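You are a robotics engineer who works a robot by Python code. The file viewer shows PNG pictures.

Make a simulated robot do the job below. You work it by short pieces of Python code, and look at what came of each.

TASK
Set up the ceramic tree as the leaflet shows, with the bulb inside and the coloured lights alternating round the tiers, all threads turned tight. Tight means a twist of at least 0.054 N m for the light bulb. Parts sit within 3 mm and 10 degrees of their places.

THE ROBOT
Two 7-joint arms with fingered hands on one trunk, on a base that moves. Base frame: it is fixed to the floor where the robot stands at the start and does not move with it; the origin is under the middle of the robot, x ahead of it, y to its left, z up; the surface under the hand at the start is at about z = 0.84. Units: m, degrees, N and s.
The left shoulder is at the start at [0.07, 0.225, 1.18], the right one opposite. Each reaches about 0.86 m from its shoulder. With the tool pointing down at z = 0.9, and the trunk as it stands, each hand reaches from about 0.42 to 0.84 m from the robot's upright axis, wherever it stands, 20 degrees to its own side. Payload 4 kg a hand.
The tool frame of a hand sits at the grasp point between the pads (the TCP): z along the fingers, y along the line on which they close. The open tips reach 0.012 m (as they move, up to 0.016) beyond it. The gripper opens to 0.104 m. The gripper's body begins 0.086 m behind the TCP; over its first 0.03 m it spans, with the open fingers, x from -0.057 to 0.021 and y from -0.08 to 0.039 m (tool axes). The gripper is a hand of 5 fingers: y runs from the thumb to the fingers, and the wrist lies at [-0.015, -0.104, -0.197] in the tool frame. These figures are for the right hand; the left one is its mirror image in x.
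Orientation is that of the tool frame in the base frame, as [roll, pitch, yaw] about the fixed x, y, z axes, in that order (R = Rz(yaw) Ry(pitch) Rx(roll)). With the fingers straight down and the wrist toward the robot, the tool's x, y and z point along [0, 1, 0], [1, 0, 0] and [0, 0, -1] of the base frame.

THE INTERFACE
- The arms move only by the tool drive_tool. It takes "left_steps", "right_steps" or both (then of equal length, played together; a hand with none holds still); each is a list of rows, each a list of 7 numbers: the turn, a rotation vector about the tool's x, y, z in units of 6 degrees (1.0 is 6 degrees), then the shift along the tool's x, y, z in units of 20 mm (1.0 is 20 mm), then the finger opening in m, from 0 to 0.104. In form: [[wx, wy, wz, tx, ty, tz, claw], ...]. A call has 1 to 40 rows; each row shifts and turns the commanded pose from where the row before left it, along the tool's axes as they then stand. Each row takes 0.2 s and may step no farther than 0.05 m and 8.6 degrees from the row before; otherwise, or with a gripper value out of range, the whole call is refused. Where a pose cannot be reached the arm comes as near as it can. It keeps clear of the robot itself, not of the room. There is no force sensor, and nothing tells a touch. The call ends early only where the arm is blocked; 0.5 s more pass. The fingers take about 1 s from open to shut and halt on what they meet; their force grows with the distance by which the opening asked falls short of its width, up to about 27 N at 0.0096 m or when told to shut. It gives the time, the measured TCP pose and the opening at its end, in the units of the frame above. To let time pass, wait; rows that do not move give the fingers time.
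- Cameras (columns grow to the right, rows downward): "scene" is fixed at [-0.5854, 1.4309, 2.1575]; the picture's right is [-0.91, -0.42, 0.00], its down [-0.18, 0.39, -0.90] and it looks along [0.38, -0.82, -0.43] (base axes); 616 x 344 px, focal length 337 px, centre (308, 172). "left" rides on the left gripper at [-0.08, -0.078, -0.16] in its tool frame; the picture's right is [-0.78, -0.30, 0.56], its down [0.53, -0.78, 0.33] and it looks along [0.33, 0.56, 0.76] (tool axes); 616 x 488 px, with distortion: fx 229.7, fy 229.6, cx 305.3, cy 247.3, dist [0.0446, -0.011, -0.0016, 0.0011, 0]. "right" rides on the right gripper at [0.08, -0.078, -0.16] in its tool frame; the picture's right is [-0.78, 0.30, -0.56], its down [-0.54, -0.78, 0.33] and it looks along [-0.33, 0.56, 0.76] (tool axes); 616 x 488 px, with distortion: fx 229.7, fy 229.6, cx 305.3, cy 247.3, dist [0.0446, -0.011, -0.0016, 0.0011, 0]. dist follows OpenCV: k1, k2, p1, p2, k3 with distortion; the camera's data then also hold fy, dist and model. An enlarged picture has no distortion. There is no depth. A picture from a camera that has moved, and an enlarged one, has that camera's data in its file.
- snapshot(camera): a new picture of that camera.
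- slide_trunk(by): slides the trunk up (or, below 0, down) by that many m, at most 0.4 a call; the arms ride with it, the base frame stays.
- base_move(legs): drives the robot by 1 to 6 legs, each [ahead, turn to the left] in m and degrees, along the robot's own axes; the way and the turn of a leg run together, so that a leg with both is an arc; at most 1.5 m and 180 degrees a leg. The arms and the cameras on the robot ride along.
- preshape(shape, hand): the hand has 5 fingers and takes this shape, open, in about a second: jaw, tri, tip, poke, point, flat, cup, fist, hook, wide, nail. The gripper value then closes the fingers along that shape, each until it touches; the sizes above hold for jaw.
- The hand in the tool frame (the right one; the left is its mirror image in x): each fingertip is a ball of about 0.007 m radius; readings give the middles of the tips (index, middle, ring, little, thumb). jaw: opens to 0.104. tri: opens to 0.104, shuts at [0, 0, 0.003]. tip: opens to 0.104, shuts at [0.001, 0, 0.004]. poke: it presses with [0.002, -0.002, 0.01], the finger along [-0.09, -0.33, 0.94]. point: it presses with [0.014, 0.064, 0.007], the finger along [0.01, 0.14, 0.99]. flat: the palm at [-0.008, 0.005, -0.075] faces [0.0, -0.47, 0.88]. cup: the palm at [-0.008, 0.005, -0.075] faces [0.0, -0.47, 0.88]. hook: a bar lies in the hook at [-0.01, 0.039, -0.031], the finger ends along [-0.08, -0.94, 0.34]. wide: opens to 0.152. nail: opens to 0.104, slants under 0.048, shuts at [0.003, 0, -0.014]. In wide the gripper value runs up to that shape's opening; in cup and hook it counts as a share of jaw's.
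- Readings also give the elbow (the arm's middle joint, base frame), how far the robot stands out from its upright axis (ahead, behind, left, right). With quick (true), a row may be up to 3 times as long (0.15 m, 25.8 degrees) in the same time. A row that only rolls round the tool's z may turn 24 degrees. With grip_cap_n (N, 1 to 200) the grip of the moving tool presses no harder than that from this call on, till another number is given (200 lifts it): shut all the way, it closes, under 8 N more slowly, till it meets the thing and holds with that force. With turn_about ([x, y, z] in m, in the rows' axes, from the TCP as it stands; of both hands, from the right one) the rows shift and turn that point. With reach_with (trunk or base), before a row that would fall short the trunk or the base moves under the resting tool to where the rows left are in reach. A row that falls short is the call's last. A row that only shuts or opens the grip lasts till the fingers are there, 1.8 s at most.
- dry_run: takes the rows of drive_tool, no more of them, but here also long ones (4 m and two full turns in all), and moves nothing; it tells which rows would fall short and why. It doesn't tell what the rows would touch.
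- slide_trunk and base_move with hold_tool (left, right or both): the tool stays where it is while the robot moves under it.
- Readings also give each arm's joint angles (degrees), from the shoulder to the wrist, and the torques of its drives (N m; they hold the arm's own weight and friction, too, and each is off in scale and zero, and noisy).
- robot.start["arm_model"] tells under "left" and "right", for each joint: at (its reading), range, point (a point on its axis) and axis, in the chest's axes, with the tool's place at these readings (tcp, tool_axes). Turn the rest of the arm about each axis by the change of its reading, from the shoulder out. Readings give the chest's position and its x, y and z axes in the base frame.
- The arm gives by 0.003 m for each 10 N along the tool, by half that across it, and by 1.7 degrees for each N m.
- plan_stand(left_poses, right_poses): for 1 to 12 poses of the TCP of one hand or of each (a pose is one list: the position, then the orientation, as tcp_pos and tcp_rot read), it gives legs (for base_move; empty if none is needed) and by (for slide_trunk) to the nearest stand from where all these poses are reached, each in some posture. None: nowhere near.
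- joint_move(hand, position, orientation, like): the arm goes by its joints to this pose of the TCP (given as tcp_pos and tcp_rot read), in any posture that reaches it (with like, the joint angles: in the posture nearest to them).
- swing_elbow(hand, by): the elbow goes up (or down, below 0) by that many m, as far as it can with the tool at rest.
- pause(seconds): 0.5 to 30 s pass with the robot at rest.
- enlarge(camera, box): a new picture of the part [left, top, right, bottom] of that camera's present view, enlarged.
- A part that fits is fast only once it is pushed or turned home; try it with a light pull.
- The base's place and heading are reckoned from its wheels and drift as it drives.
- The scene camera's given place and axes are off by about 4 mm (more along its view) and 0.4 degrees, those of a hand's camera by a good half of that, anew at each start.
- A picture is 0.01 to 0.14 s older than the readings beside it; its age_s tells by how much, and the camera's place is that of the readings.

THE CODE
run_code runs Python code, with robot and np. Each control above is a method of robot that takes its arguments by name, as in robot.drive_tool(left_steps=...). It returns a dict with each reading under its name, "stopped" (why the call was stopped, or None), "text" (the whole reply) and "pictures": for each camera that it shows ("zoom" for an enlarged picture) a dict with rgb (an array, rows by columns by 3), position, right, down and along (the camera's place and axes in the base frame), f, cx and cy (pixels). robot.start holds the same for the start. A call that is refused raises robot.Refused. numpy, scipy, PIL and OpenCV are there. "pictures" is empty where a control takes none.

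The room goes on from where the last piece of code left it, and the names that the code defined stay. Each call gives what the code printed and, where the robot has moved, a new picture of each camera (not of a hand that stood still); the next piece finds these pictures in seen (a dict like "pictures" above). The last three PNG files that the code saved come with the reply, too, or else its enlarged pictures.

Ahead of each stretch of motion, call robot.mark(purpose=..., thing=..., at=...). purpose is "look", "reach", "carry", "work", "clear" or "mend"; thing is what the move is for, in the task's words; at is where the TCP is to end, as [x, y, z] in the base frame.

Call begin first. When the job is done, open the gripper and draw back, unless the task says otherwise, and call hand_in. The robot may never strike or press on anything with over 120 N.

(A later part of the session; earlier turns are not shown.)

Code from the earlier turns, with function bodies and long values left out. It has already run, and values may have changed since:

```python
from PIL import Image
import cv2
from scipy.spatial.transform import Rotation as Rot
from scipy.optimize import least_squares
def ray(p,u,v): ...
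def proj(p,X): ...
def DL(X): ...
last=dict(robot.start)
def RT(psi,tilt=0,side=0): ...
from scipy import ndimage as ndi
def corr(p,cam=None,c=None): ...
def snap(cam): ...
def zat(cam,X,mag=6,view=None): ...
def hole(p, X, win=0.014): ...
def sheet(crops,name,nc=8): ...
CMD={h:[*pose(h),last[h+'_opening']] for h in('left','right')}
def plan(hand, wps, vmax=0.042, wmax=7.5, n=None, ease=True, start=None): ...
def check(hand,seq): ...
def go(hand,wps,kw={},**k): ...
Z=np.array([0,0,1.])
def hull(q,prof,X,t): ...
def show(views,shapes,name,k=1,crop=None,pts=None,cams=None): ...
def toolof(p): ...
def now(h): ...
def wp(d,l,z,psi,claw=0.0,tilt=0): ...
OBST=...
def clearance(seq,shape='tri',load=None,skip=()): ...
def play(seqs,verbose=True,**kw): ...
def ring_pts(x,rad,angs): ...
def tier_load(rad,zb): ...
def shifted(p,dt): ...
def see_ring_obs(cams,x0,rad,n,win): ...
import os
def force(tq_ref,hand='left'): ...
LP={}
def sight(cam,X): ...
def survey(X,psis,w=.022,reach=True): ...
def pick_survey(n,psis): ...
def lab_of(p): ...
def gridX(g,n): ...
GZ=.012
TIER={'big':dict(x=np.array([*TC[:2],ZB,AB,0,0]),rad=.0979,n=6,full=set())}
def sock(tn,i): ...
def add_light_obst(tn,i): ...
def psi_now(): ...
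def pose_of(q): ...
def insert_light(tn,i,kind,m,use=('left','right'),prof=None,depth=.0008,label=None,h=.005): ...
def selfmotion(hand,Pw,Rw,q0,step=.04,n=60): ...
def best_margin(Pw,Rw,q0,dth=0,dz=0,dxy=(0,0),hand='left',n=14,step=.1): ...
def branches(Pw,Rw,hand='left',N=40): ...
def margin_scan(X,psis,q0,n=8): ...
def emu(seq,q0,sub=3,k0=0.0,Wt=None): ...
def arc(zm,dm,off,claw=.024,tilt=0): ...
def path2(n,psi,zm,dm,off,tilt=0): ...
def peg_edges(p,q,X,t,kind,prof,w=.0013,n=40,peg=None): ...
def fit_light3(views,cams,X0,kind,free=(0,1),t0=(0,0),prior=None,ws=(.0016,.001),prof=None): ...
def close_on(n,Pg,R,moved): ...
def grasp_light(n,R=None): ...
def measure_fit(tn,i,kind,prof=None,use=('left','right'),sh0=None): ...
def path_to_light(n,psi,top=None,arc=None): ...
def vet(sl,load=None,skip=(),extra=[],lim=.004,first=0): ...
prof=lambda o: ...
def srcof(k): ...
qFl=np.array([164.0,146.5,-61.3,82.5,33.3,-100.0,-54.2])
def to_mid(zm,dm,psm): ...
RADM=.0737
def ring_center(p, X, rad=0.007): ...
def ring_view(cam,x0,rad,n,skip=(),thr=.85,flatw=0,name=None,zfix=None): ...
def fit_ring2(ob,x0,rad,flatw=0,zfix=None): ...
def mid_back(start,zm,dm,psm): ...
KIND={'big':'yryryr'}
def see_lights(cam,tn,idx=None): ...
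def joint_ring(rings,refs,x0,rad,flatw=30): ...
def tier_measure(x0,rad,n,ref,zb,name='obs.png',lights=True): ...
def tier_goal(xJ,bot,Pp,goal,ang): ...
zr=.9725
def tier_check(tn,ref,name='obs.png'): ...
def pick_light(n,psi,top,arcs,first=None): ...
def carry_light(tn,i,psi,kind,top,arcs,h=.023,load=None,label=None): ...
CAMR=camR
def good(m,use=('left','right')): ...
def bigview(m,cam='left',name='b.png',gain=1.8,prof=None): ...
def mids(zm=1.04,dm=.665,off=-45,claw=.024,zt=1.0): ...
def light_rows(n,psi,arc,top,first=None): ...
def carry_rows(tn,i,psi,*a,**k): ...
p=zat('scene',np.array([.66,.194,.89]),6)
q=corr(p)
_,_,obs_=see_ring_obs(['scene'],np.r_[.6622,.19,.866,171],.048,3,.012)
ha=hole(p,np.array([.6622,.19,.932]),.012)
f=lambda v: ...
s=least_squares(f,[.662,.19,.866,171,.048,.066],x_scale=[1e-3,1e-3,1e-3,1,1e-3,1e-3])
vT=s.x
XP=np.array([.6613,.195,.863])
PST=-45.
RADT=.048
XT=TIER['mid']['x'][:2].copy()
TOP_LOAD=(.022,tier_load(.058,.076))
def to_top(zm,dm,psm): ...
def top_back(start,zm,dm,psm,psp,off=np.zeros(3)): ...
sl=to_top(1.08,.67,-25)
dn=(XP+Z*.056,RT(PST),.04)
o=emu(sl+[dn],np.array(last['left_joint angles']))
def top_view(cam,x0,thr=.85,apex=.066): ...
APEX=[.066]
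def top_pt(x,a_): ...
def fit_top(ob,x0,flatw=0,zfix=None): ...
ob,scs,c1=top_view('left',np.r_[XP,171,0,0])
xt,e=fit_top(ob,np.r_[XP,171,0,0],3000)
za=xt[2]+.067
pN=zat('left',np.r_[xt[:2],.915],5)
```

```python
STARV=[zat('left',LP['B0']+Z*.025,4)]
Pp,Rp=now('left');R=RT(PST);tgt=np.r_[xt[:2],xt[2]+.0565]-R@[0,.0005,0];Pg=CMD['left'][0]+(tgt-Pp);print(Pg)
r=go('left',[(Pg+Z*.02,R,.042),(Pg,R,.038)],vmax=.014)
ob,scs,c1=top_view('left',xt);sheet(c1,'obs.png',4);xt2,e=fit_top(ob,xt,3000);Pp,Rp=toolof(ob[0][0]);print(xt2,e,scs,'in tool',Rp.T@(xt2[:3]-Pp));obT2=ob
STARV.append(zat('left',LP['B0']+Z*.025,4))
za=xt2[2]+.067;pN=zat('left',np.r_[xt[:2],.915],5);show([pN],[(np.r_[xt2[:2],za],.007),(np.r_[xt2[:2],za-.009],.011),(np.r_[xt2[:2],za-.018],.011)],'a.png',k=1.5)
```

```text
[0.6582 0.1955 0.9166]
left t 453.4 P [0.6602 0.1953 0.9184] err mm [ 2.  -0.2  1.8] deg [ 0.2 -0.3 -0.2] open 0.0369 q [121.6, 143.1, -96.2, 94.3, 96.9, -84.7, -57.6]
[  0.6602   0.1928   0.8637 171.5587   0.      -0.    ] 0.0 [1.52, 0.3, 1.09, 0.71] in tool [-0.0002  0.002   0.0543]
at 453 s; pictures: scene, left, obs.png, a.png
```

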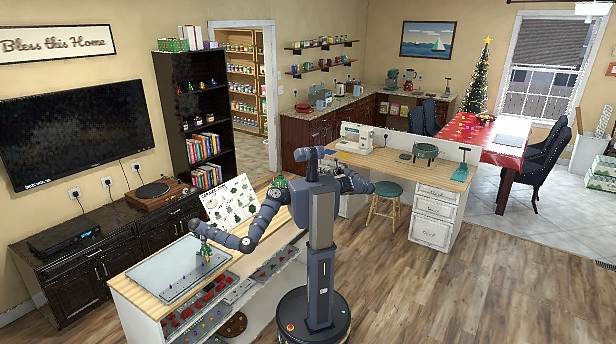

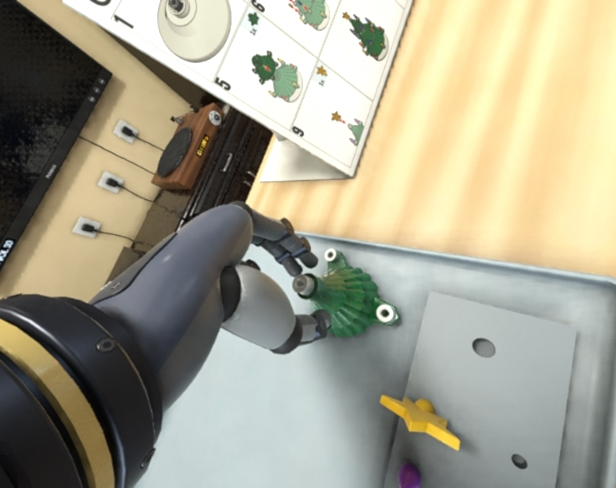

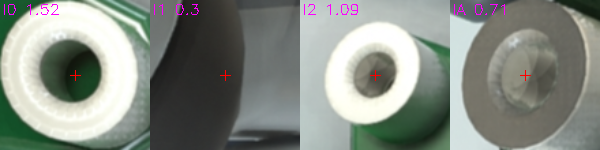

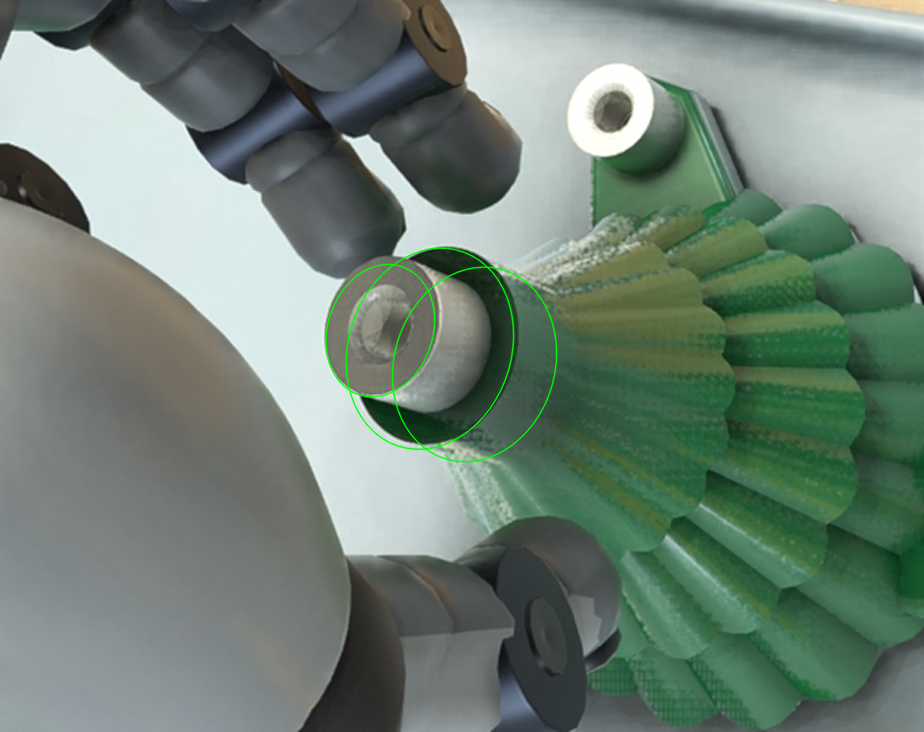

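```python
Pg=CMD['left'][0]+R@np.array([0,.0015,0])+Z*.0032
r=play({'left':[(Pg,R,.032),(Pg,R,0.0)]},grip_cap_n=14);print(r['left_fingertips'])
ob,scs,c1=top_view('left',xt2,thr=.65);xt3,e=fit_top(ob,xt2,30);Pp,Rp=toolof(ob[0][0]);tin=Rp.T@(xt3[:3]-Pp);print(xt3,np.degrees(xt3[4:]),e,scs,'in tool',tin)
pN=zat('left',np.r_[xt[:2],.915],5);show([pN],[],'a.png',k=1.5)
```

```text
left t 455.1 P [0.6602 0.194  0.9242] err mm [ 1.1 -0.3  4.4] deg [ 0.2 -0.3 -0.2] open 0.0174 q [121.4, 142.9, -95.7, 94.5, 97.1, -84.9, -57.2]
[[-0.0088, 0.0135, 0.0036], [0.0093, 0.0142, 0.0028], [0.0245, -0.007, -0.0567], [0.0357, -0.0082, -0.0635], [0.0004, -0.0151, 0.0015]]
[  0.6596   0.1936   0.8647 171.0269  -0.0035  -0.0113] [-0.2014 -0.6447] 0.3 [1.54, 0.95, 1.0, 0.54] in tool [-0.0001  0.0007  0.0593]
at 455 s; pictures: scene, left, a.png
```

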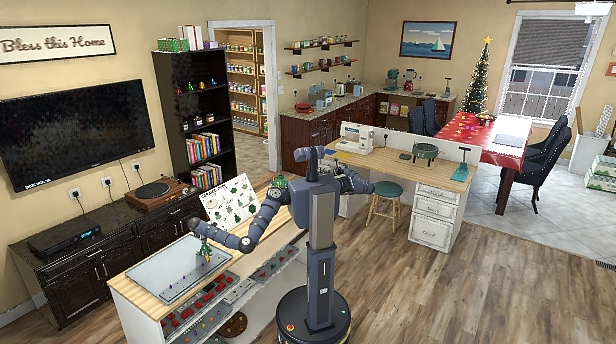

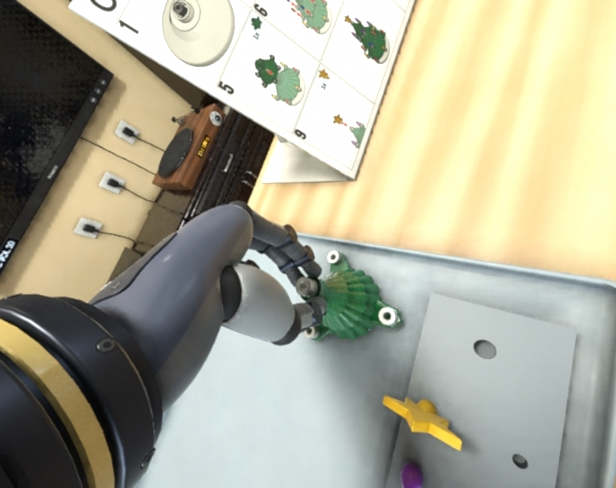

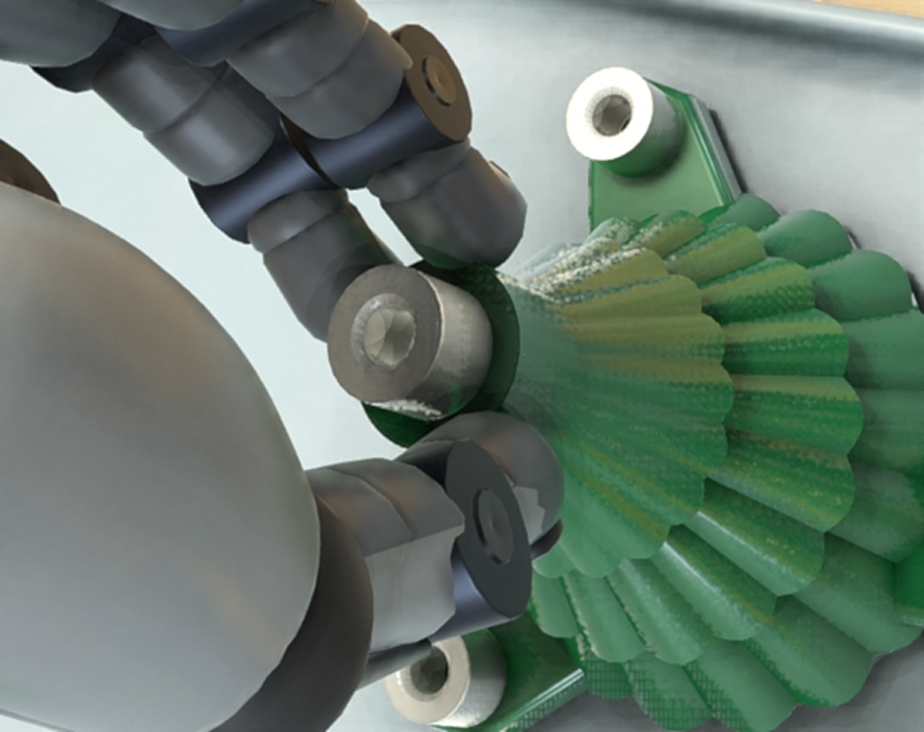

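```python
OBST.pop('top');robot.mark(purpose='carry',thing='top tier',at=[float(XT[0]),float(XT[1]),1.098])
P0,R0,_=CMD['left'];r=play({'left':[(P0+Z*h,R0,0.0) for h in(.004,.012,.022,.026)]});print(r['left_fingertips'])
Pp,Rp=now('left');x0=np.r_[Pp+Rp@tin,xt3[3],0,0]
ob,scs,c1=top_view('left',x0,thr=.65);xt4,e=fit_top(ob,x0,30);tin2=Rp.T@(xt4[:3]-Pp);print(xt4,np.degrees(xt4[4:]),e,scs,'in tool',tin2)
pN=zat('left',Pp,5);show([pN],[],'a.png',k=1.5)
```

```text
left t 456.4 P [0.6593 0.1939 0.9483] err mm [ 0.2 -0.4  2.5] deg [ 0.2 -0.3 -0.2] open 0.0158 q [119.5, 141.6, -92.3, 95.1, 98.7, -86.8, -55.1]
[[-0.0085, 0.0141, 0.0025], [0.0074, 0.0137, 0.0032], [0.0255, -0.0046, -0.065], [0.0371, -0.0062, -0.0702], [-0.0015, -0.0138, 0.0025]]
[  0.6603   0.1952   0.8901 171.5462   0.0049   0.0026] [0.2832 0.1508] 0.6 [1.61, 1.25, 1.31, 1.27] in tool [-0.0007  0.0007  0.058 ]
at 456 s; pictures: scene, left, a.png
```

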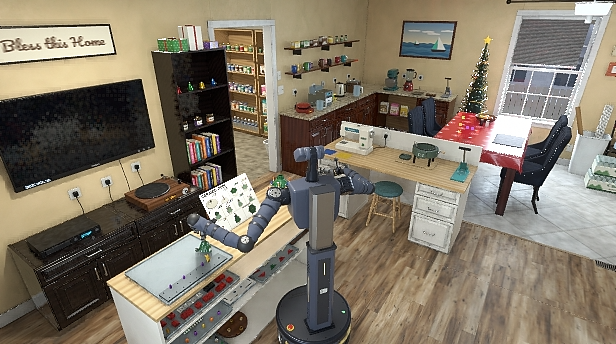

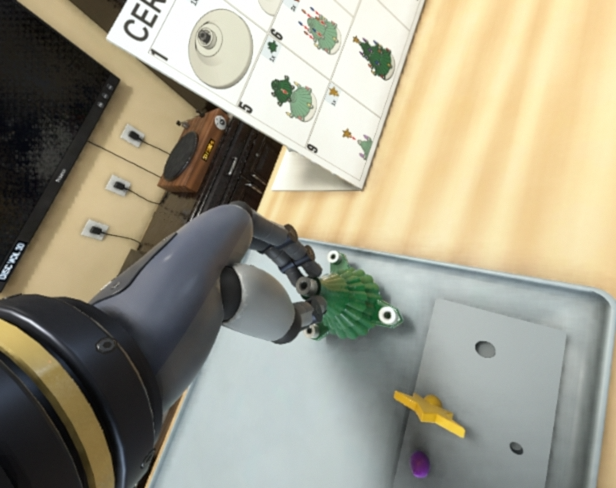

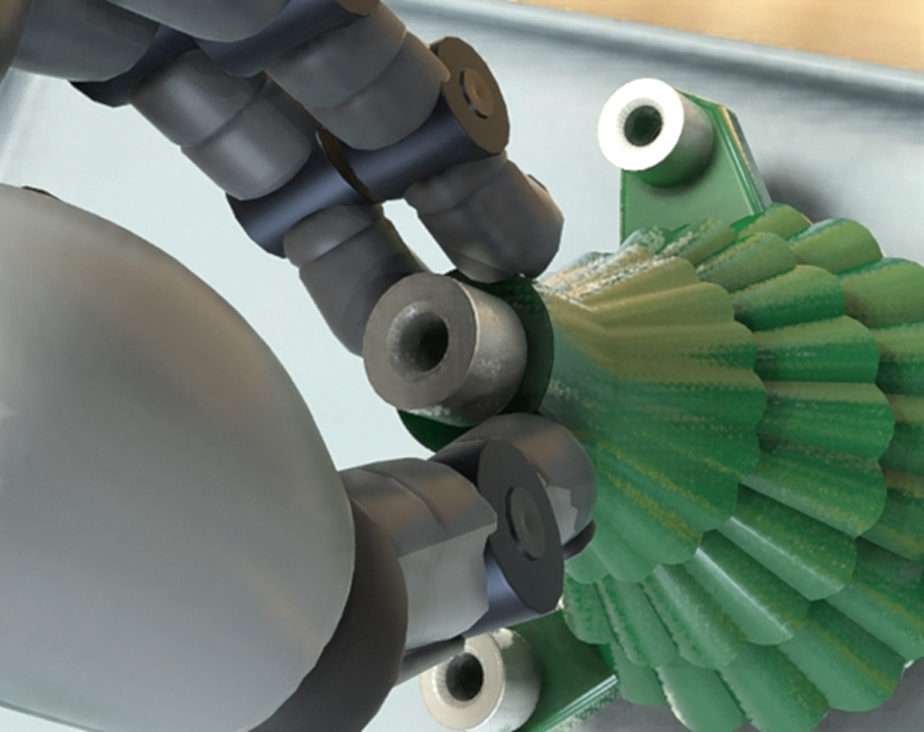

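```python
tin=tin2;PSP=PST+28.0
P0,R0,_=CMD['left'];d0,l0,z0=DL(P0);R=RT(PSP);Pe=np.r_[XT,1.125]-R@np.r_[tin[:2],0]-[-.001,0,0];d,l,_=DL(Pe)
sl=plan('left',[(P0+Z*.04,R0,0.0),wp(d0+.004,l0-.02,1.05,PST+1),wp(.635,.17,1.10,-40),wp(.635,-.03,1.125,-33),wp(.64,-.28,1.145,-25),wp(d-.004,l+.012,1.15,PSP),(Pe,R,0.0)],vmax=.036,wmax=5)
print(len(sl),vet(sl,load=TOP_LOAD,extra=[(Pe-Z*.035,R,0.)],lim=.008),clearance(sl,load=TOP_LOAD))
r=play({'left':sl});print(r['left_fingertips'])
def top_measure(ang,name='obs.png'):
    Pp,Rp=now('left');x0=np.r_[Pp+Rp@tin,ang,0,0]
    obL,s1,c1=top_view('left',x0,thr=.8);xL,e=fit_top(obL,x0,30)
    obR,s2,c2=top_view('right',xL,thr=.8)
    rl,c3=see_lights('left','mid');rr,c4=see_lights('right','mid')
    rings={'left':obL,'right':obR};refs={'left':rl,'right':rr}
    def f(v):
        x=v[:6];r=[x[4:]*30]
        for j,c in enumerate(rings):
            sh=v[6+3*j:9+3*j];r.append(sh/.0015)
            r+=[proj(shifted(p,sh),top_pt(x,a_))-uv for p,a_,uv in rings[c]];r+=[proj(shifted(p,sh),X)-uv for p,X,uv in refs[c]]
        return np.concatenate(r)
    s=least_squares(f,np.r_[xL,np.zeros(6)],x_scale=np.r_[1e-3,1e-3,1e-3,1,.01,.01,[1e-3]*6],loss='soft_l1');xJ=s.x[:6];shs={'left':s.x[6:9],'right':s.x[9:]}
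    bot=xJ[:3]+Rot.from_rotvec([xJ[4],xJ[5],0]).as_matrix()@[0,0,-.018]
    print('ring',xJ[:4],'tilt',np.degrees(xJ[4:]).round(1),'in tool',np.round(Rp.T@(xL[:3]-Pp)*1e3,1),'shifts',[np.round(v*1e3,1) for v in shs.values()],round(np.abs(s.fun).max(),1),[len(o) for o in(obL,obR,rl,rr)],'bottom off',np.round((bot[:2]-XT)*1e3,1),'z',bot[2].round(4))
    if name: sheet(c1+c2+c3+c4,name,8)
    return xJ,bot,Pp+shs['left'],shs
xJ,bot,Pp,shs=top_measure(199.4)
pb=zat('right',np.r_[XT,1.05],4.5);show([pb],[(np.r_[XT,1.030],.0195),(np.r_[XT,1.021],.027),(bot,.036),(top_pt(xJ,None)+Z*.001,.007)],'a.png',k=2,cams=[shifted(pb,shs['right'])])
```

```text
28 0.018 {'leaf': (0.066, 7, 29), 'base': (0.018, 27, 62), 'star': (0.023, 0, 39), 'B1': (0.07, 0, 40), 'mid2': (0.053, 27, 36), 'mid0': (0.052, 27, 30), 'mid4': (0.053, 27, 42), 'mid5': (0.052, 27, 27), 'mid3': (0.053, 27, 39), 'mid1': (0.053, 27, 33)}
left t 462.5 P [ 0.5856 -0.607   1.1267] err mm [ 1.  -2.6  1.7] deg [ 0.   0.  -0.2] open 0.0161 q [102.3, 11.9, -83.1, 72.4, 62.4, -94.4, 75.1]
[[-0.0085, 0.0141, 0.0025], [0.0074, 0.0137, 0.0032], [0.0255, -0.0046, -0.065], [0.0367, -0.006, -0.0715], [-0.0015, -0.0138, 0.0025]]
ring [  0.5852  -0.6079   1.0713 199.4541] tilt [-0.3  1. ] in tool [-0.2  1.4 59.4] shifts [array([-0.1, -0.6,  3.4]), array([ 0.9, -0.7, -1. ])] 13.8 [4, 0, 3, 3] bottom off [ 1.  -2.6] z 1.0533
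at 462 s; pictures: scene, left, obs.png, a.png
```

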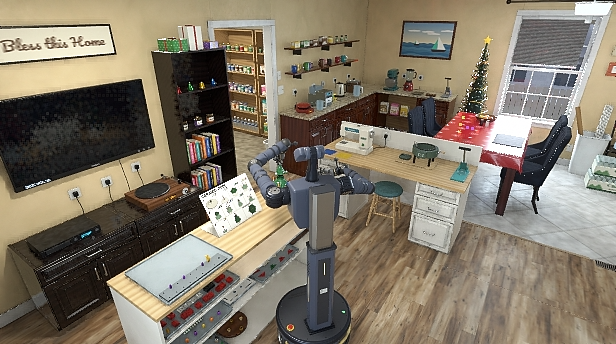

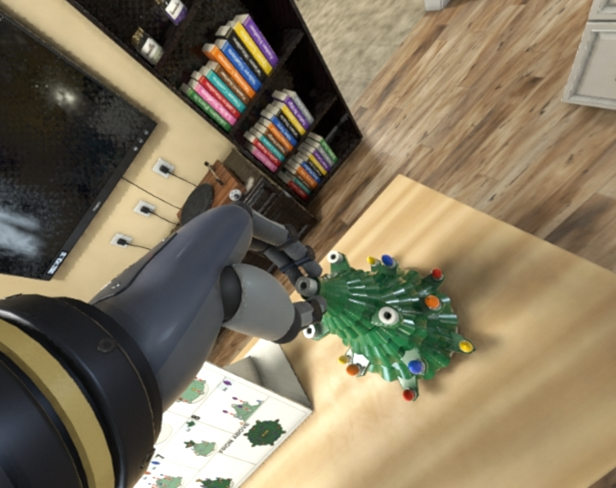

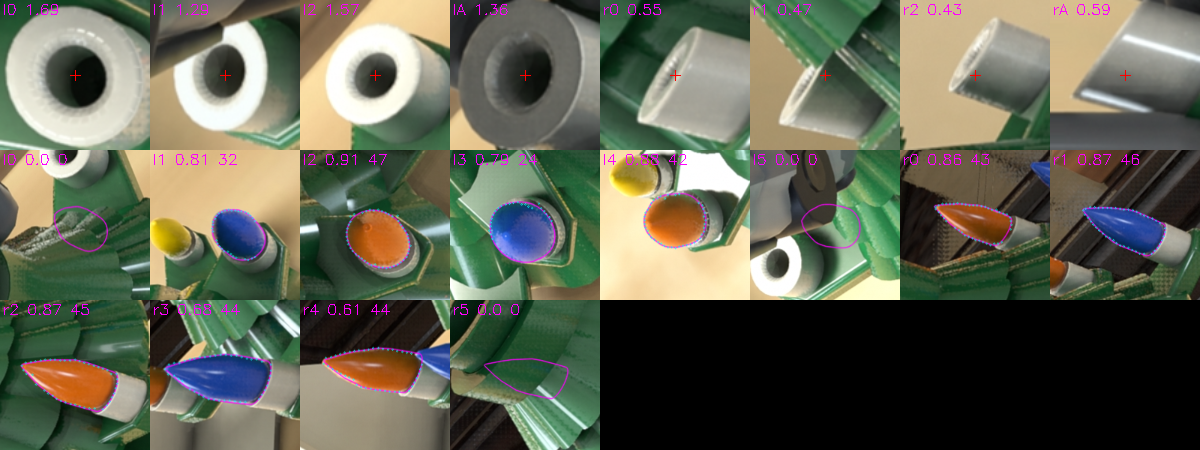

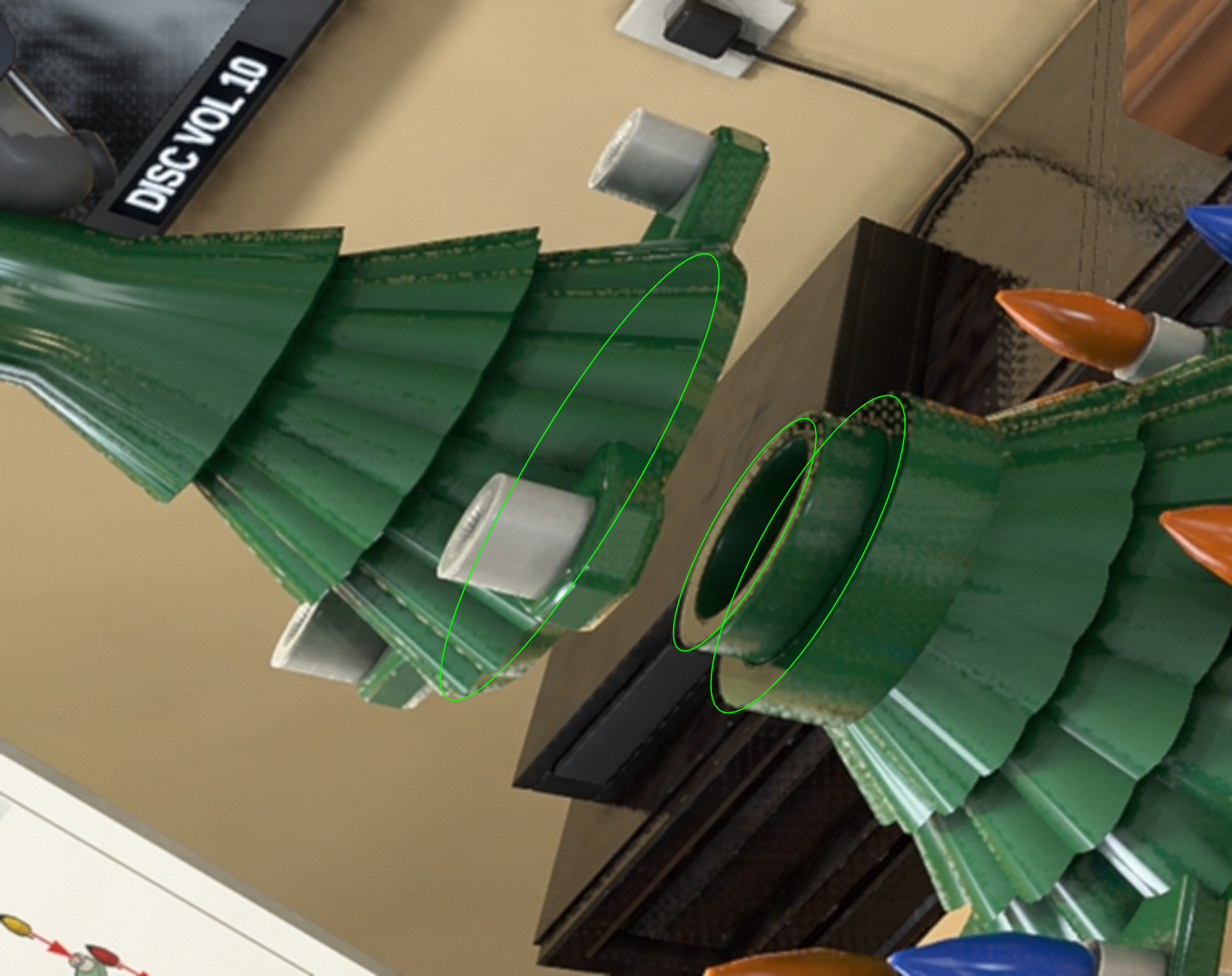

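```python
CYL=[(-.0093,.0071),(0,.0071)]
def cyl_edges(p,q,X,w,n=56):
    H=hull(q,CYL,X,np.zeros(2));sc=p['f']/((X-q['position'])@q['along']);lab=lab_of(p)
    Hc=np.vstack([H,H[:1]]);s=np.r_[0,np.cumsum(np.linalg.norm(np.diff(Hc,axis=0),axis=1))]
    ss=np.linspace(0,s[-1],n,endpoint=False);f=lambda t:np.c_[np.interp(t%s[-1],s,Hc[:,0]),np.interp(t%s[-1],s,Hc[:,1])]
    A=f(ss);T=f(ss+2)-f(ss-2);N=np.c_[T[:,1],-T[:,0]];N/=np.linalg.norm(N,axis=1)[:,None];N*=np.sign(((A-H.mean(0))*N).sum(1))[:,None]
    at=lambda P:np.stack([ndi.map_coordinates(lab[...,c],[P[...,1],P[...,0]],order=1,mode='nearest') for c in range(3)],-1)
    return A,N,sc,at
def cyl_shift(p,XS,rng=.005,q=None):
    # camera shift that puts the outline of the white socket on the seen one (for flat views)
    q=q or corr(p);A,N,sc,at=cyl_edges(p,q,XS,0)
    def score(D,k):
        I=at(A-N*k*sc+D[:,None]);O=at(A+N*k*sc+D[:,None]);wh=(np.hypot(I[...,1],I[...,2])<15)&(I[...,0]>22)
        return (np.clip(np.linalg.norm((I-O)*[.6,1,1],axis=-1),0,25)*wh).mean(1)/25
    g=np.arange(-rng*sc,rng*sc,1.);D=np.stack(np.meshgrid(g,g),-1).reshape(-1,2);s=score(D,.0007);d0=D[s.argmax()]
    g=np.arange(-3,3.01,.33);D=d0+np.stack(np.meshgrid(g,g),-1).reshape(-1,2);s=score(D,.00035);w=np.clip(s-(s.max()-.04),0,None);d=(D*w[:,None]).sum(0)/w.sum()
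    o,dr=ray(q,*(proj(q,XS)+d));v=XS-o
    return v-dr*(v@dr),round(float(s.max()),2)
def top_view_r(x0):
    view=snap('right');ob=[];crops=[]
    for a_ in(0,-120,-240,None):
        X=top_pt(x0,a_)+Z*.001;p=zat('right',X,6,view);sh,sc=cyl_shift(p,X);q=shifted(p,sh)
        show([p],[(CYL,X,np.zeros(2))],'t.png',k=2,crop=(X-Z*.004,220),cams=[q]);c=cv2.resize(np.array(Image.open('t.png')),(150,150));os.remove('t.png');cv2.putText(c,f'r{a_} {sc}',(2,14),0,.5,(255,0,255));crops.append(c)
        if sc>.45: ob.append((p,a_,proj(q,X-Z*.001)))
    return ob,crops
def lights_obs(cam,tn):
    ob,cr=see_lights(cam,tn);T=TIER[tn];out=[]
    for p,X,uv in ob:
        i=int(np.argmin([np.linalg.norm(sock(tn,j)+Z*.01-X) for j in range(T['n'])]));out.append((p,-360/T['n']*i,uv))
    return out,cr
def top_measure(ang,name='obs.png',tin_=None):
    Pp,Rp=now('left');x0=np.r_[Pp+Rp@tin,ang,0,0]
    obL,s1,c1=top_view('left',x0,thr=.8);xL,e=fit_top(obL,x0,30);obR,c2=top_view_r(xL)
    ml,c3=lights_obs('left','mid');mr,c4=lights_obs('right','mid');bl,_=see_lights('left','big');br,_=see_lights('right','big')
    xm0=TIER['mid']['x']
    def f(v,parts=False):
        x=v[:6];xm=np.r_[v[12:14],xm0[2],v[14],0,0];r=[x[4:]*30,(v[12:14]-xm0[:2])/.001]
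        for j,(o_,m_,b_) in enumerate(((obL,ml,bl),(obR,mr,br))):
            sh=v[6+3*j:9+3*j];r.append(sh/.0008)
            r+=[proj(shifted(p,sh),top_pt(x,a_))-uv for p,a_,uv in o_]
            r+=[(proj(shifted(p,sh),ring_pts(xm,RADM,[a_])[0]+Z*.011)-uv)*.6 for p,a_,uv in m_];r+=[(proj(shifted(p,sh),X)-uv)*.5 for p,X,uv in b_]
        return r if parts else np.concatenate(r)
    s=least_squares(f,np.r_[xL,np.zeros(6),xm0[:2],xm0[3]],x_scale=np.r_[1e-3,1e-3,1e-3,1,.01,.01,[1e-3]*8,1],loss='soft_l1');xJ=s.x[:6];shs={'left':s.x[6:9],'right':s.x[9:12]}
    bot=xJ[:3]+Rot.from_rotvec([xJ[4],xJ[5],0]).as_matrix()@[0,0,-.018];global MIDFIT;MIDFIT=s.x[12:]
    print('ring',xJ[:4],'tilt',np.degrees(xJ[4:]).round(1),'in tool',np.round(Rp.T@(xJ[:3]-Pp-shs['left'])*1e3,1),'shifts',[np.round(v*1e3,1) for v in shs.values()],round(np.abs(s.fun).max(),1),[len(o) for o in(obL,obR,ml,mr,bl,br)],'mid',MIDFIT,'bottom off',np.round((bot[:2]-MIDFIT[:2])*1e3,1),'z',bot[2].round(4))
    if name: sheet(c1+c2+c3+c4,name,8)
    return xJ,bot,Pp+shs['left'],shs
xJ,bot,Pp,shs=top_measure(199.4)
pb=zat('right',np.r_[XT,1.05],4.5);show([pb],[(np.r_[MIDFIT[:2],1.030],.0195),(np.r_[MIDFIT[:2],1.021],.027),(bot,.036)],'a.png',k=2,cams=[shifted(pb,shs['right'])],crop=(np.r_[XT,1.04],800))
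```

```text
ring [  0.5866  -0.6074   1.067  199.3928] tilt [-0.2  0.9] in tool [-0.   1.5 59.8] shifts [array([ 1.1, -0.2, -0.5]), array([-0. ,  0. , -1.3])] 2.0 [4, 2, 3, 3, 4, 3] mid [  0.5847  -0.6048 -12.3036] bottom off [ 1.6 -2.6] z 1.049
at 462 s; pictures: obs.png, a.png
```

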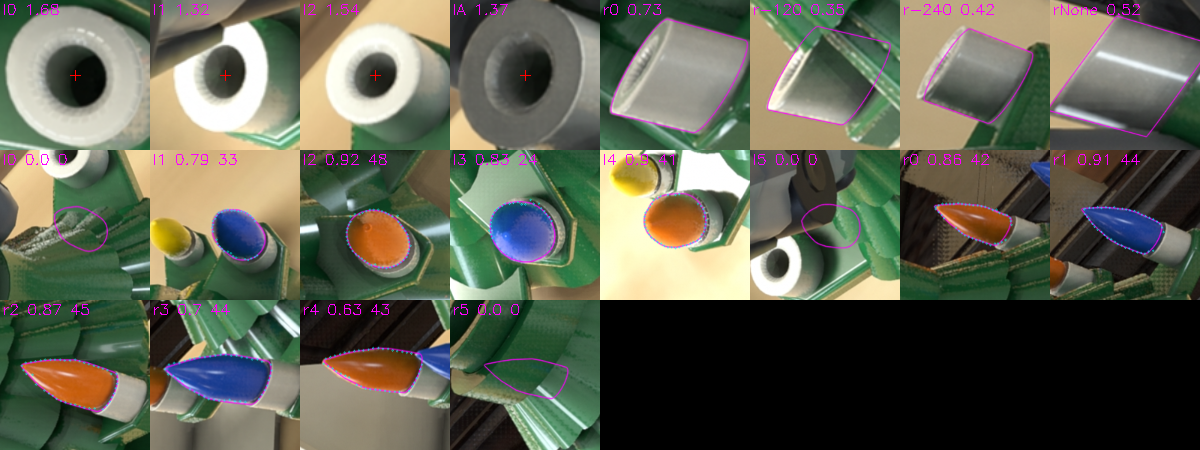

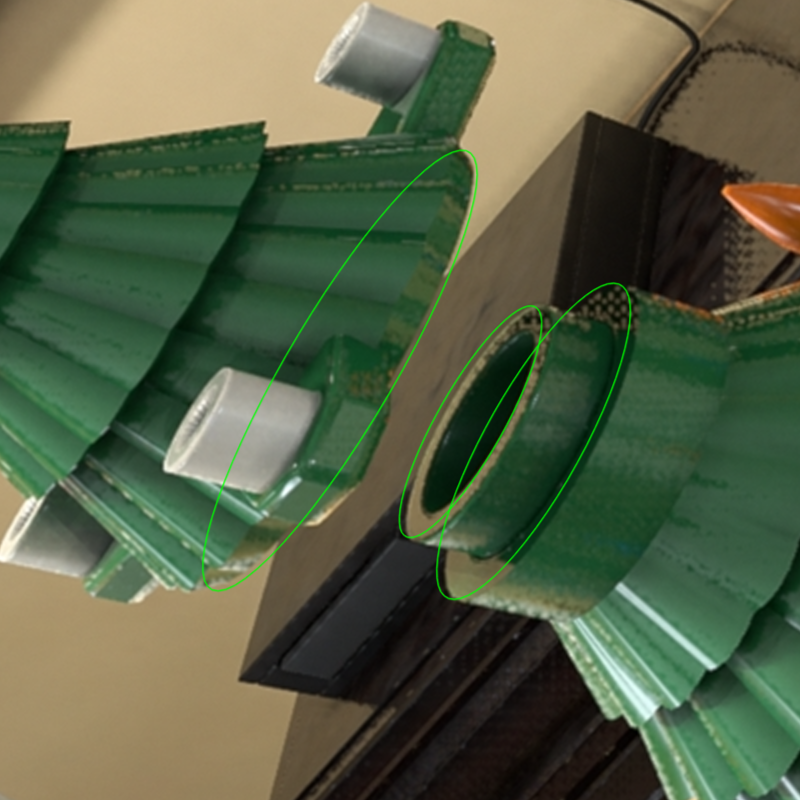

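```python
TIER['mid']['x']=np.array([.5845,-.605,.9722,-12.3,0,0]);XT=TIER['mid']['x'][:2].copy()
for i in range(6): add_light_obst('mid',i)
tin=np.array([0,.0015,.0596])
P1,R1=tier_goal(xJ,bot,Pp,np.r_[MIDFIT[:2],1.0335],198.6)
robot.mark(purpose='work',thing='top tier',at=[float(XT[0]),float(XT[1]),1.098])
r=go('left',[(P1,R1,0.0)],vmax=.008,wmax=1);tq_free=np.array(last['left_joint torques'])
xJ,bot,Pp,shs=top_measure(198.6,None)
pb=zat('right',np.r_[XT,1.04],4.5);show([pb],[(np.r_[MIDFIT[:2],1.021],.027),(bot,.036)],'a.png',k=2,cams=[shifted(pb,shs['right'])],crop=(np.r_[XT,1.035],700))
```

```text
left t 463.7 P [ 0.5817 -0.605   1.1105] err mm [-0.3 -3.   1. ] deg [ 0.3 -0.3 -0.2] open 0.0161 q [100.9, 12.7, -84.0, 75.4, 60.9, -94.1, 76.4]
ring [  0.5838  -0.6045   1.0506 198.6892] tilt [0.1 0.1] in tool [-0.2  1.5 59.7] shifts [array([ 0.7, -0. , -0.3]), array([ 0.2, -1.1, -0.7])] 2.3 [4, 1, 3, 3, 4, 4] mid [  0.5848  -0.6048 -12.2986] bottom off [-1.   0.3] z 1.0326
at 464 s; pictures: scene, left, a.png
```

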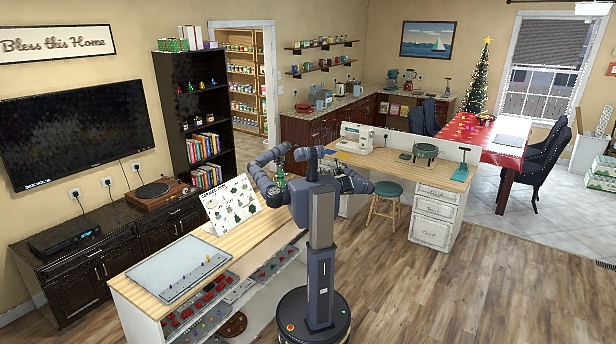

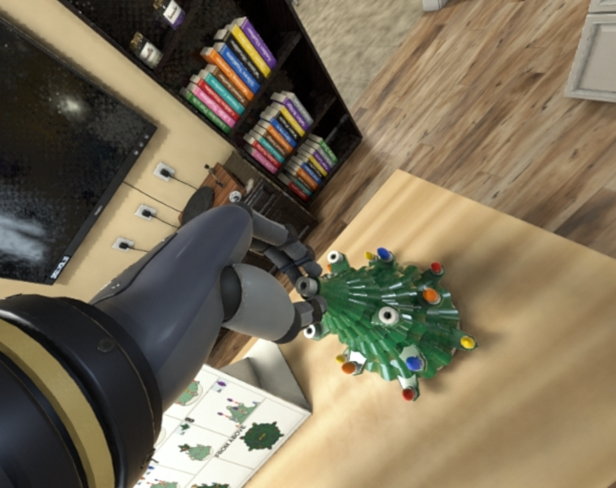

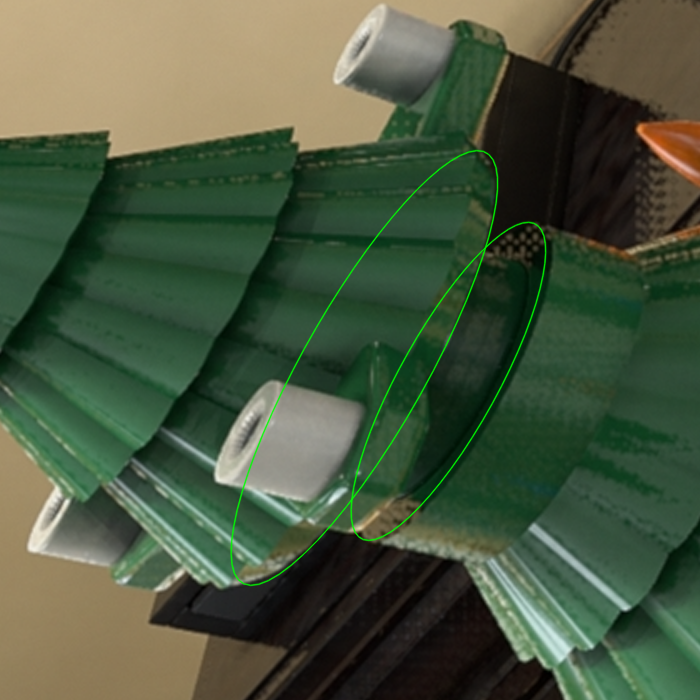

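```python
P0,R0,_=CMD['left'];dxy=np.array([.0008,-.0002,0])
r=go('left',[(P0+dxy-Z*.002,R0,0.0),(P0+dxy-Z*.0155,R0,0.0)],vmax=.004);print('F',force(tq_free),r['left_fingertips'])
xJ,bot,Pp,shs=top_measure(198.6,None)
pb=zat('right',np.r_[XT,1.04],4.5);show([pb],[(np.r_[MIDFIT[:2],1.021],.027)],'a.png',k=2,cams=[shifted(pb,shs['right'])],crop=(np.r_[XT,1.035],700))
```

```text
left t 465.1 P [ 0.5802 -0.6029  1.0981] err mm [-2.6 -0.7  4.1] deg [ 0.1 -0.3 -0.3] open 0.015 q [99.6, 13.3, -84.4, 76.7, 59.8, -93.4, 77.4]
F [-1.   1.9 -3.5] [[-0.0078, 0.0144, 0.0042], [0.0088, 0.0139, 0.0034], [0.0255, -0.0041, -0.0647], [0.0367, -0.006, -0.0715], [-0.0015, -0.0138, 0.0025]]
ring [  0.5841  -0.6044   1.0381 200.5912] tilt [0.1 0.2] in tool [-0.2  1.  59.1] shifts [array([ 0.2, -0.6, -0.1]), array([ 0.4, -1.4, -0.8])] 2.7 [4, 2, 3, 3, 4, 4] mid [  0.5848  -0.6047 -12.2054] bottom off [-0.8  0.4] z 1.0201
at 465 s; pictures: scene, left, a.png
```

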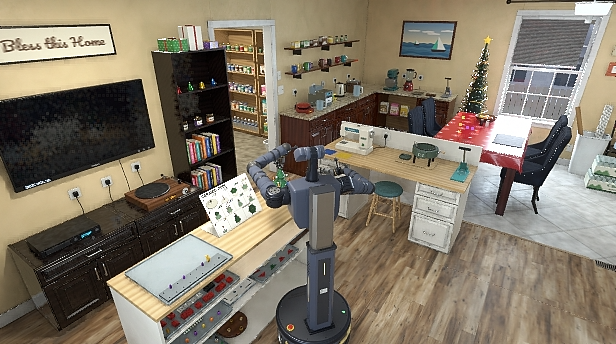

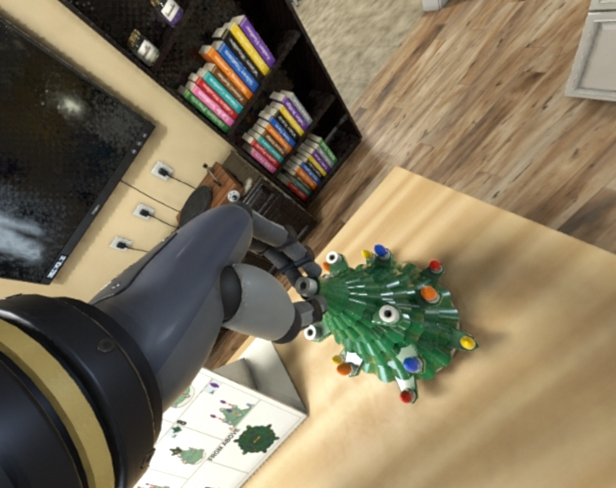

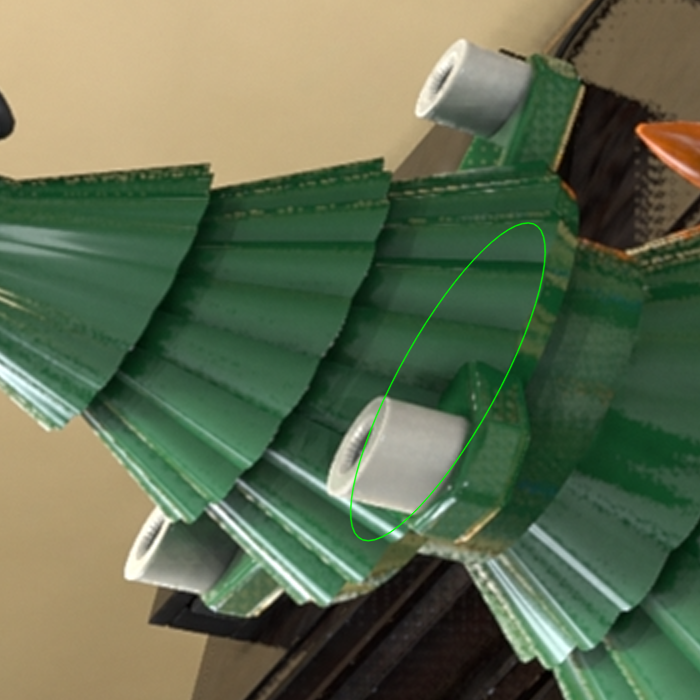

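```python
P0,R0,_=CMD['left'];R1=Rot.from_euler('z',-1.9,degrees=True).as_matrix()@R0;P1=P0+[-.001,0,.0032]
r=play({'left':[(P1,R1,0.0)]},verbose=False)
robot.mark(purpose='clear',thing='top tier',at=[float(XT[0]),float(XT[1]),1.15])
r=play({'left':[(P1,R1,.04)]})
Pp,Rp=now('left');tin=Rp.T@(xJ[:3]-Pp)
xJ,bot,Pp,shs=top_measure(199,None)
zt_=xJ[2]
prof_top=[(0,zt_+.067),(.007,zt_+.067),(.007,zt_+.058),(.011,zt_+.058),(.011,zt_+.049),(.025,zt_+.026),(.031,zt_+.006),(.037,zt_-.014),(.037,zt_-.018)]
pb=zat('right',np.r_[XT,1.06],4);show([pb],[(np.r_[xJ[:2],z],r_) for r_,z in prof_top[1:]],'a.png',k=2,cams=[shifted(pb,shs['right'])])
```

```text
left t 467.6 P [ 0.5806 -0.6031  1.098 ] err mm [-1.2 -0.9  0.8] deg [-0.  -0.3  0.1] open 0.0402 q [99.5, 13.7, -84.1, 77.5, 59.9, -92.8, 76.4]
ring [  0.5841  -0.6049   1.0377 198.8823] tilt [-0.1  0.4] in tool [-0.4  3.1 60.4] shifts [array([ 1.2,  0.5, -0.5]), array([-0.1, -1.6, -0.5])] 2.0 [3, 2, 4, 3, 4, 4] mid [  0.5846  -0.605  -12.9775] bottom off [-0.6  0.1] z 1.0197
at 468 s; pictures: scene, left, a.png
```

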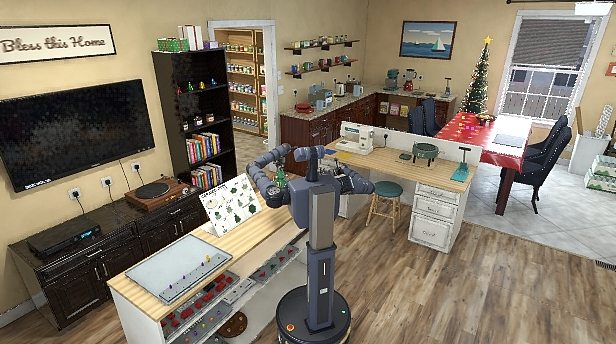

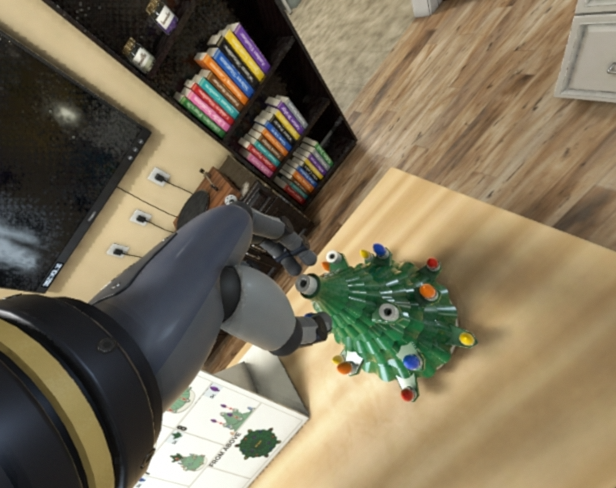

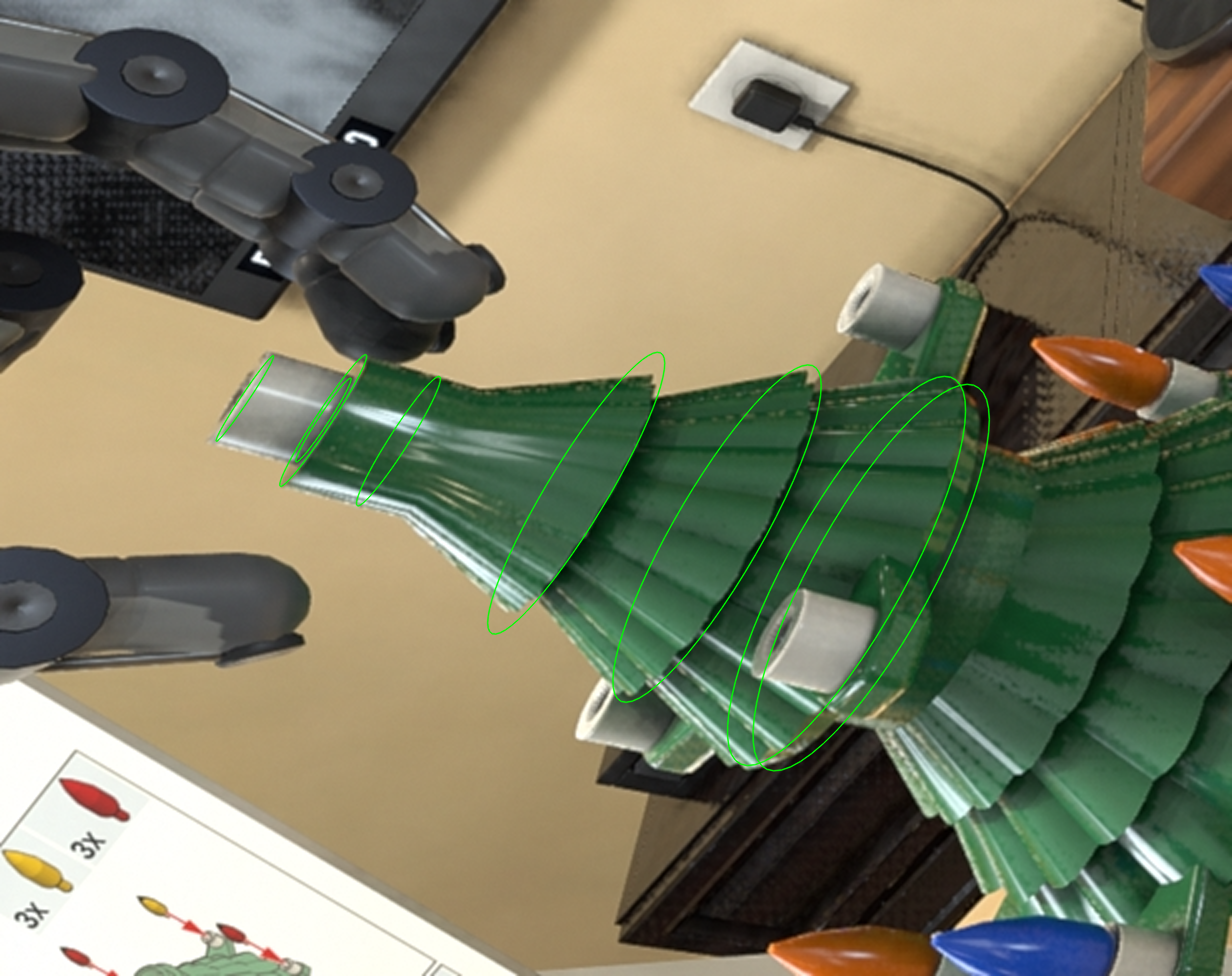

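```python
zt_=1.038;TIER['top']=dict(x=np.array([.5841,-.6048,zt_,198.9,0,0]),rad=RADT,n=3,full=set());KIND['top']='ppp'
TIER['mid']['x'][3]=-13.0
for i in range(6): add_light_obst('mid',i)
OBST['base']=(np.array([.5841,-.605,0]),[(0,zt_+.067),(.0072,zt_+.067),(.0072,zt_+.058),(.011,zt_+.058),(.011,zt_+.044),(.0218,zt_+.026),(.0305,zt_+.006),(.037,zt_-.014),(.037,zt_-.018),(.0275,zt_-.018),(.0275,zr+.036),(.039,zr+.021),(.061,zr-.012),(.061,zr-.018),(.0275,zr-.018),(.0275,.9411),(.088,.8865),(.088,.8805),(.084,.84)])
qTr=np.array(last['left_joint angles'])
psis=[-150,-135,-120,-105,-90,-75,-60,-45,-30,-15,0,15,30,45,60]
for i in range(3):
    X=sock('top',i);print(i,round(198.9-120*i+9.5),'R vis',round(sight(CAMR,X+Z*.002)*1e3),round(sight(CAMR,X+Z*.012)*1e3),survey(X,psis,reach=False))
    print('      ',margin_scan(X+Z*.014,psis[8::-1],qTr,n=8)[0],'|',margin_scan(X+Z*.014,psis[9:],qTr,n=8)[0])
for n in ['B1','B4','B6']: pick_survey(n,[-45,-30,-20,-10,0,10,20,30,45,60,90])
print(margin_scan(LP['B1']+Z*GZ,(0,-10,-20,-30),qFl,n=10))
```

```text
0 208 R vis 23 26 -150:-7/15 -135:-5/16 -120:-2/17 -105:1/18 -90:5/19 -75:-2/20 -60:-9/21 -45:-13/21 -30:-11/22 -15:-15/22 0:-13/22 15:-14/21 30:-11/21 45:-14/20 60:-12/19
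       -30:36(j6) -45:40(j2) -60:43(j2) -75:44(j2) -90:44(j2) -105:42(j2) -120:38(j2) -135:32(j2) -150:21(j4) | -15:30(j2) 0:24(j2) 15:18(j6) 30:12(j2) 45:5(j2) 60:-99(j2)
1 88 R vis 2 6 -150:-11/22 -135:-15/22 -120:-12/22 -105:-14/22 -90:-10/21 -75:-14/20 -60:-12/19 -45:-8/18 -30:-3/17 -15:2/16 0:7/15 15:9/12 30:5/4 45:1/1 60:-3/6
       -30:42(j6) -45:47(j6) -60:52(j6) -75:55(j6) -90:56(j2) -105:52(j6) -120:43(j6) -135:34(j6) -150:24(j6) | -15:36(j3) 0:32(j3) 15:27(j6) 30:21(j6) 45:16(j3) 60:11(j6)
2 -32 R vis 14 17 -150:-3/17 -135:1/16 -120:6/15 -105:9/12 -90:4/4 -75:0/1 -60:-3/6 -45:-5/13 -30:-7/15 -15:-5/16 0:-3/17 15:1/18 30:5/19 45:-2/20 60:-9/21
       -30:36(j2) -45:40(j2) -60:42(j2) -75:42(j2) -90:40(j2) -105:35(j2) -120:11(j4) -135:-99(j4) -150:-99(j4) | -15:32(j2) 0:26(j2) 15:19(j2) 30:8(j2) 45:-99(j4) 60:-99(j4)
B1 -45:-13 -30:-6 -20:-1 -10:4 0:8 10:10 20:6 30:3 45:-3 60:-9 90:-14
B4 -45:55 -30:58 -20:53 -10:50 0:44 10:39 20:37 30:37 45:37 60:39 90:40
B6 -45:43 -30:48 -20:53 -10:57 0:62 10:66 20:64 30:60 45:55 60:51 90:47
('0:-5(j2) -10:-3(j2) -20:-3(j6) -30:-2(j2)', array([ 157.6487,  149.4186,  -70.0176,   84.1671,   54.8521, -116.0587,  -75.2438]))
at 468 s; pictures: none, as the robot has not moved
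```

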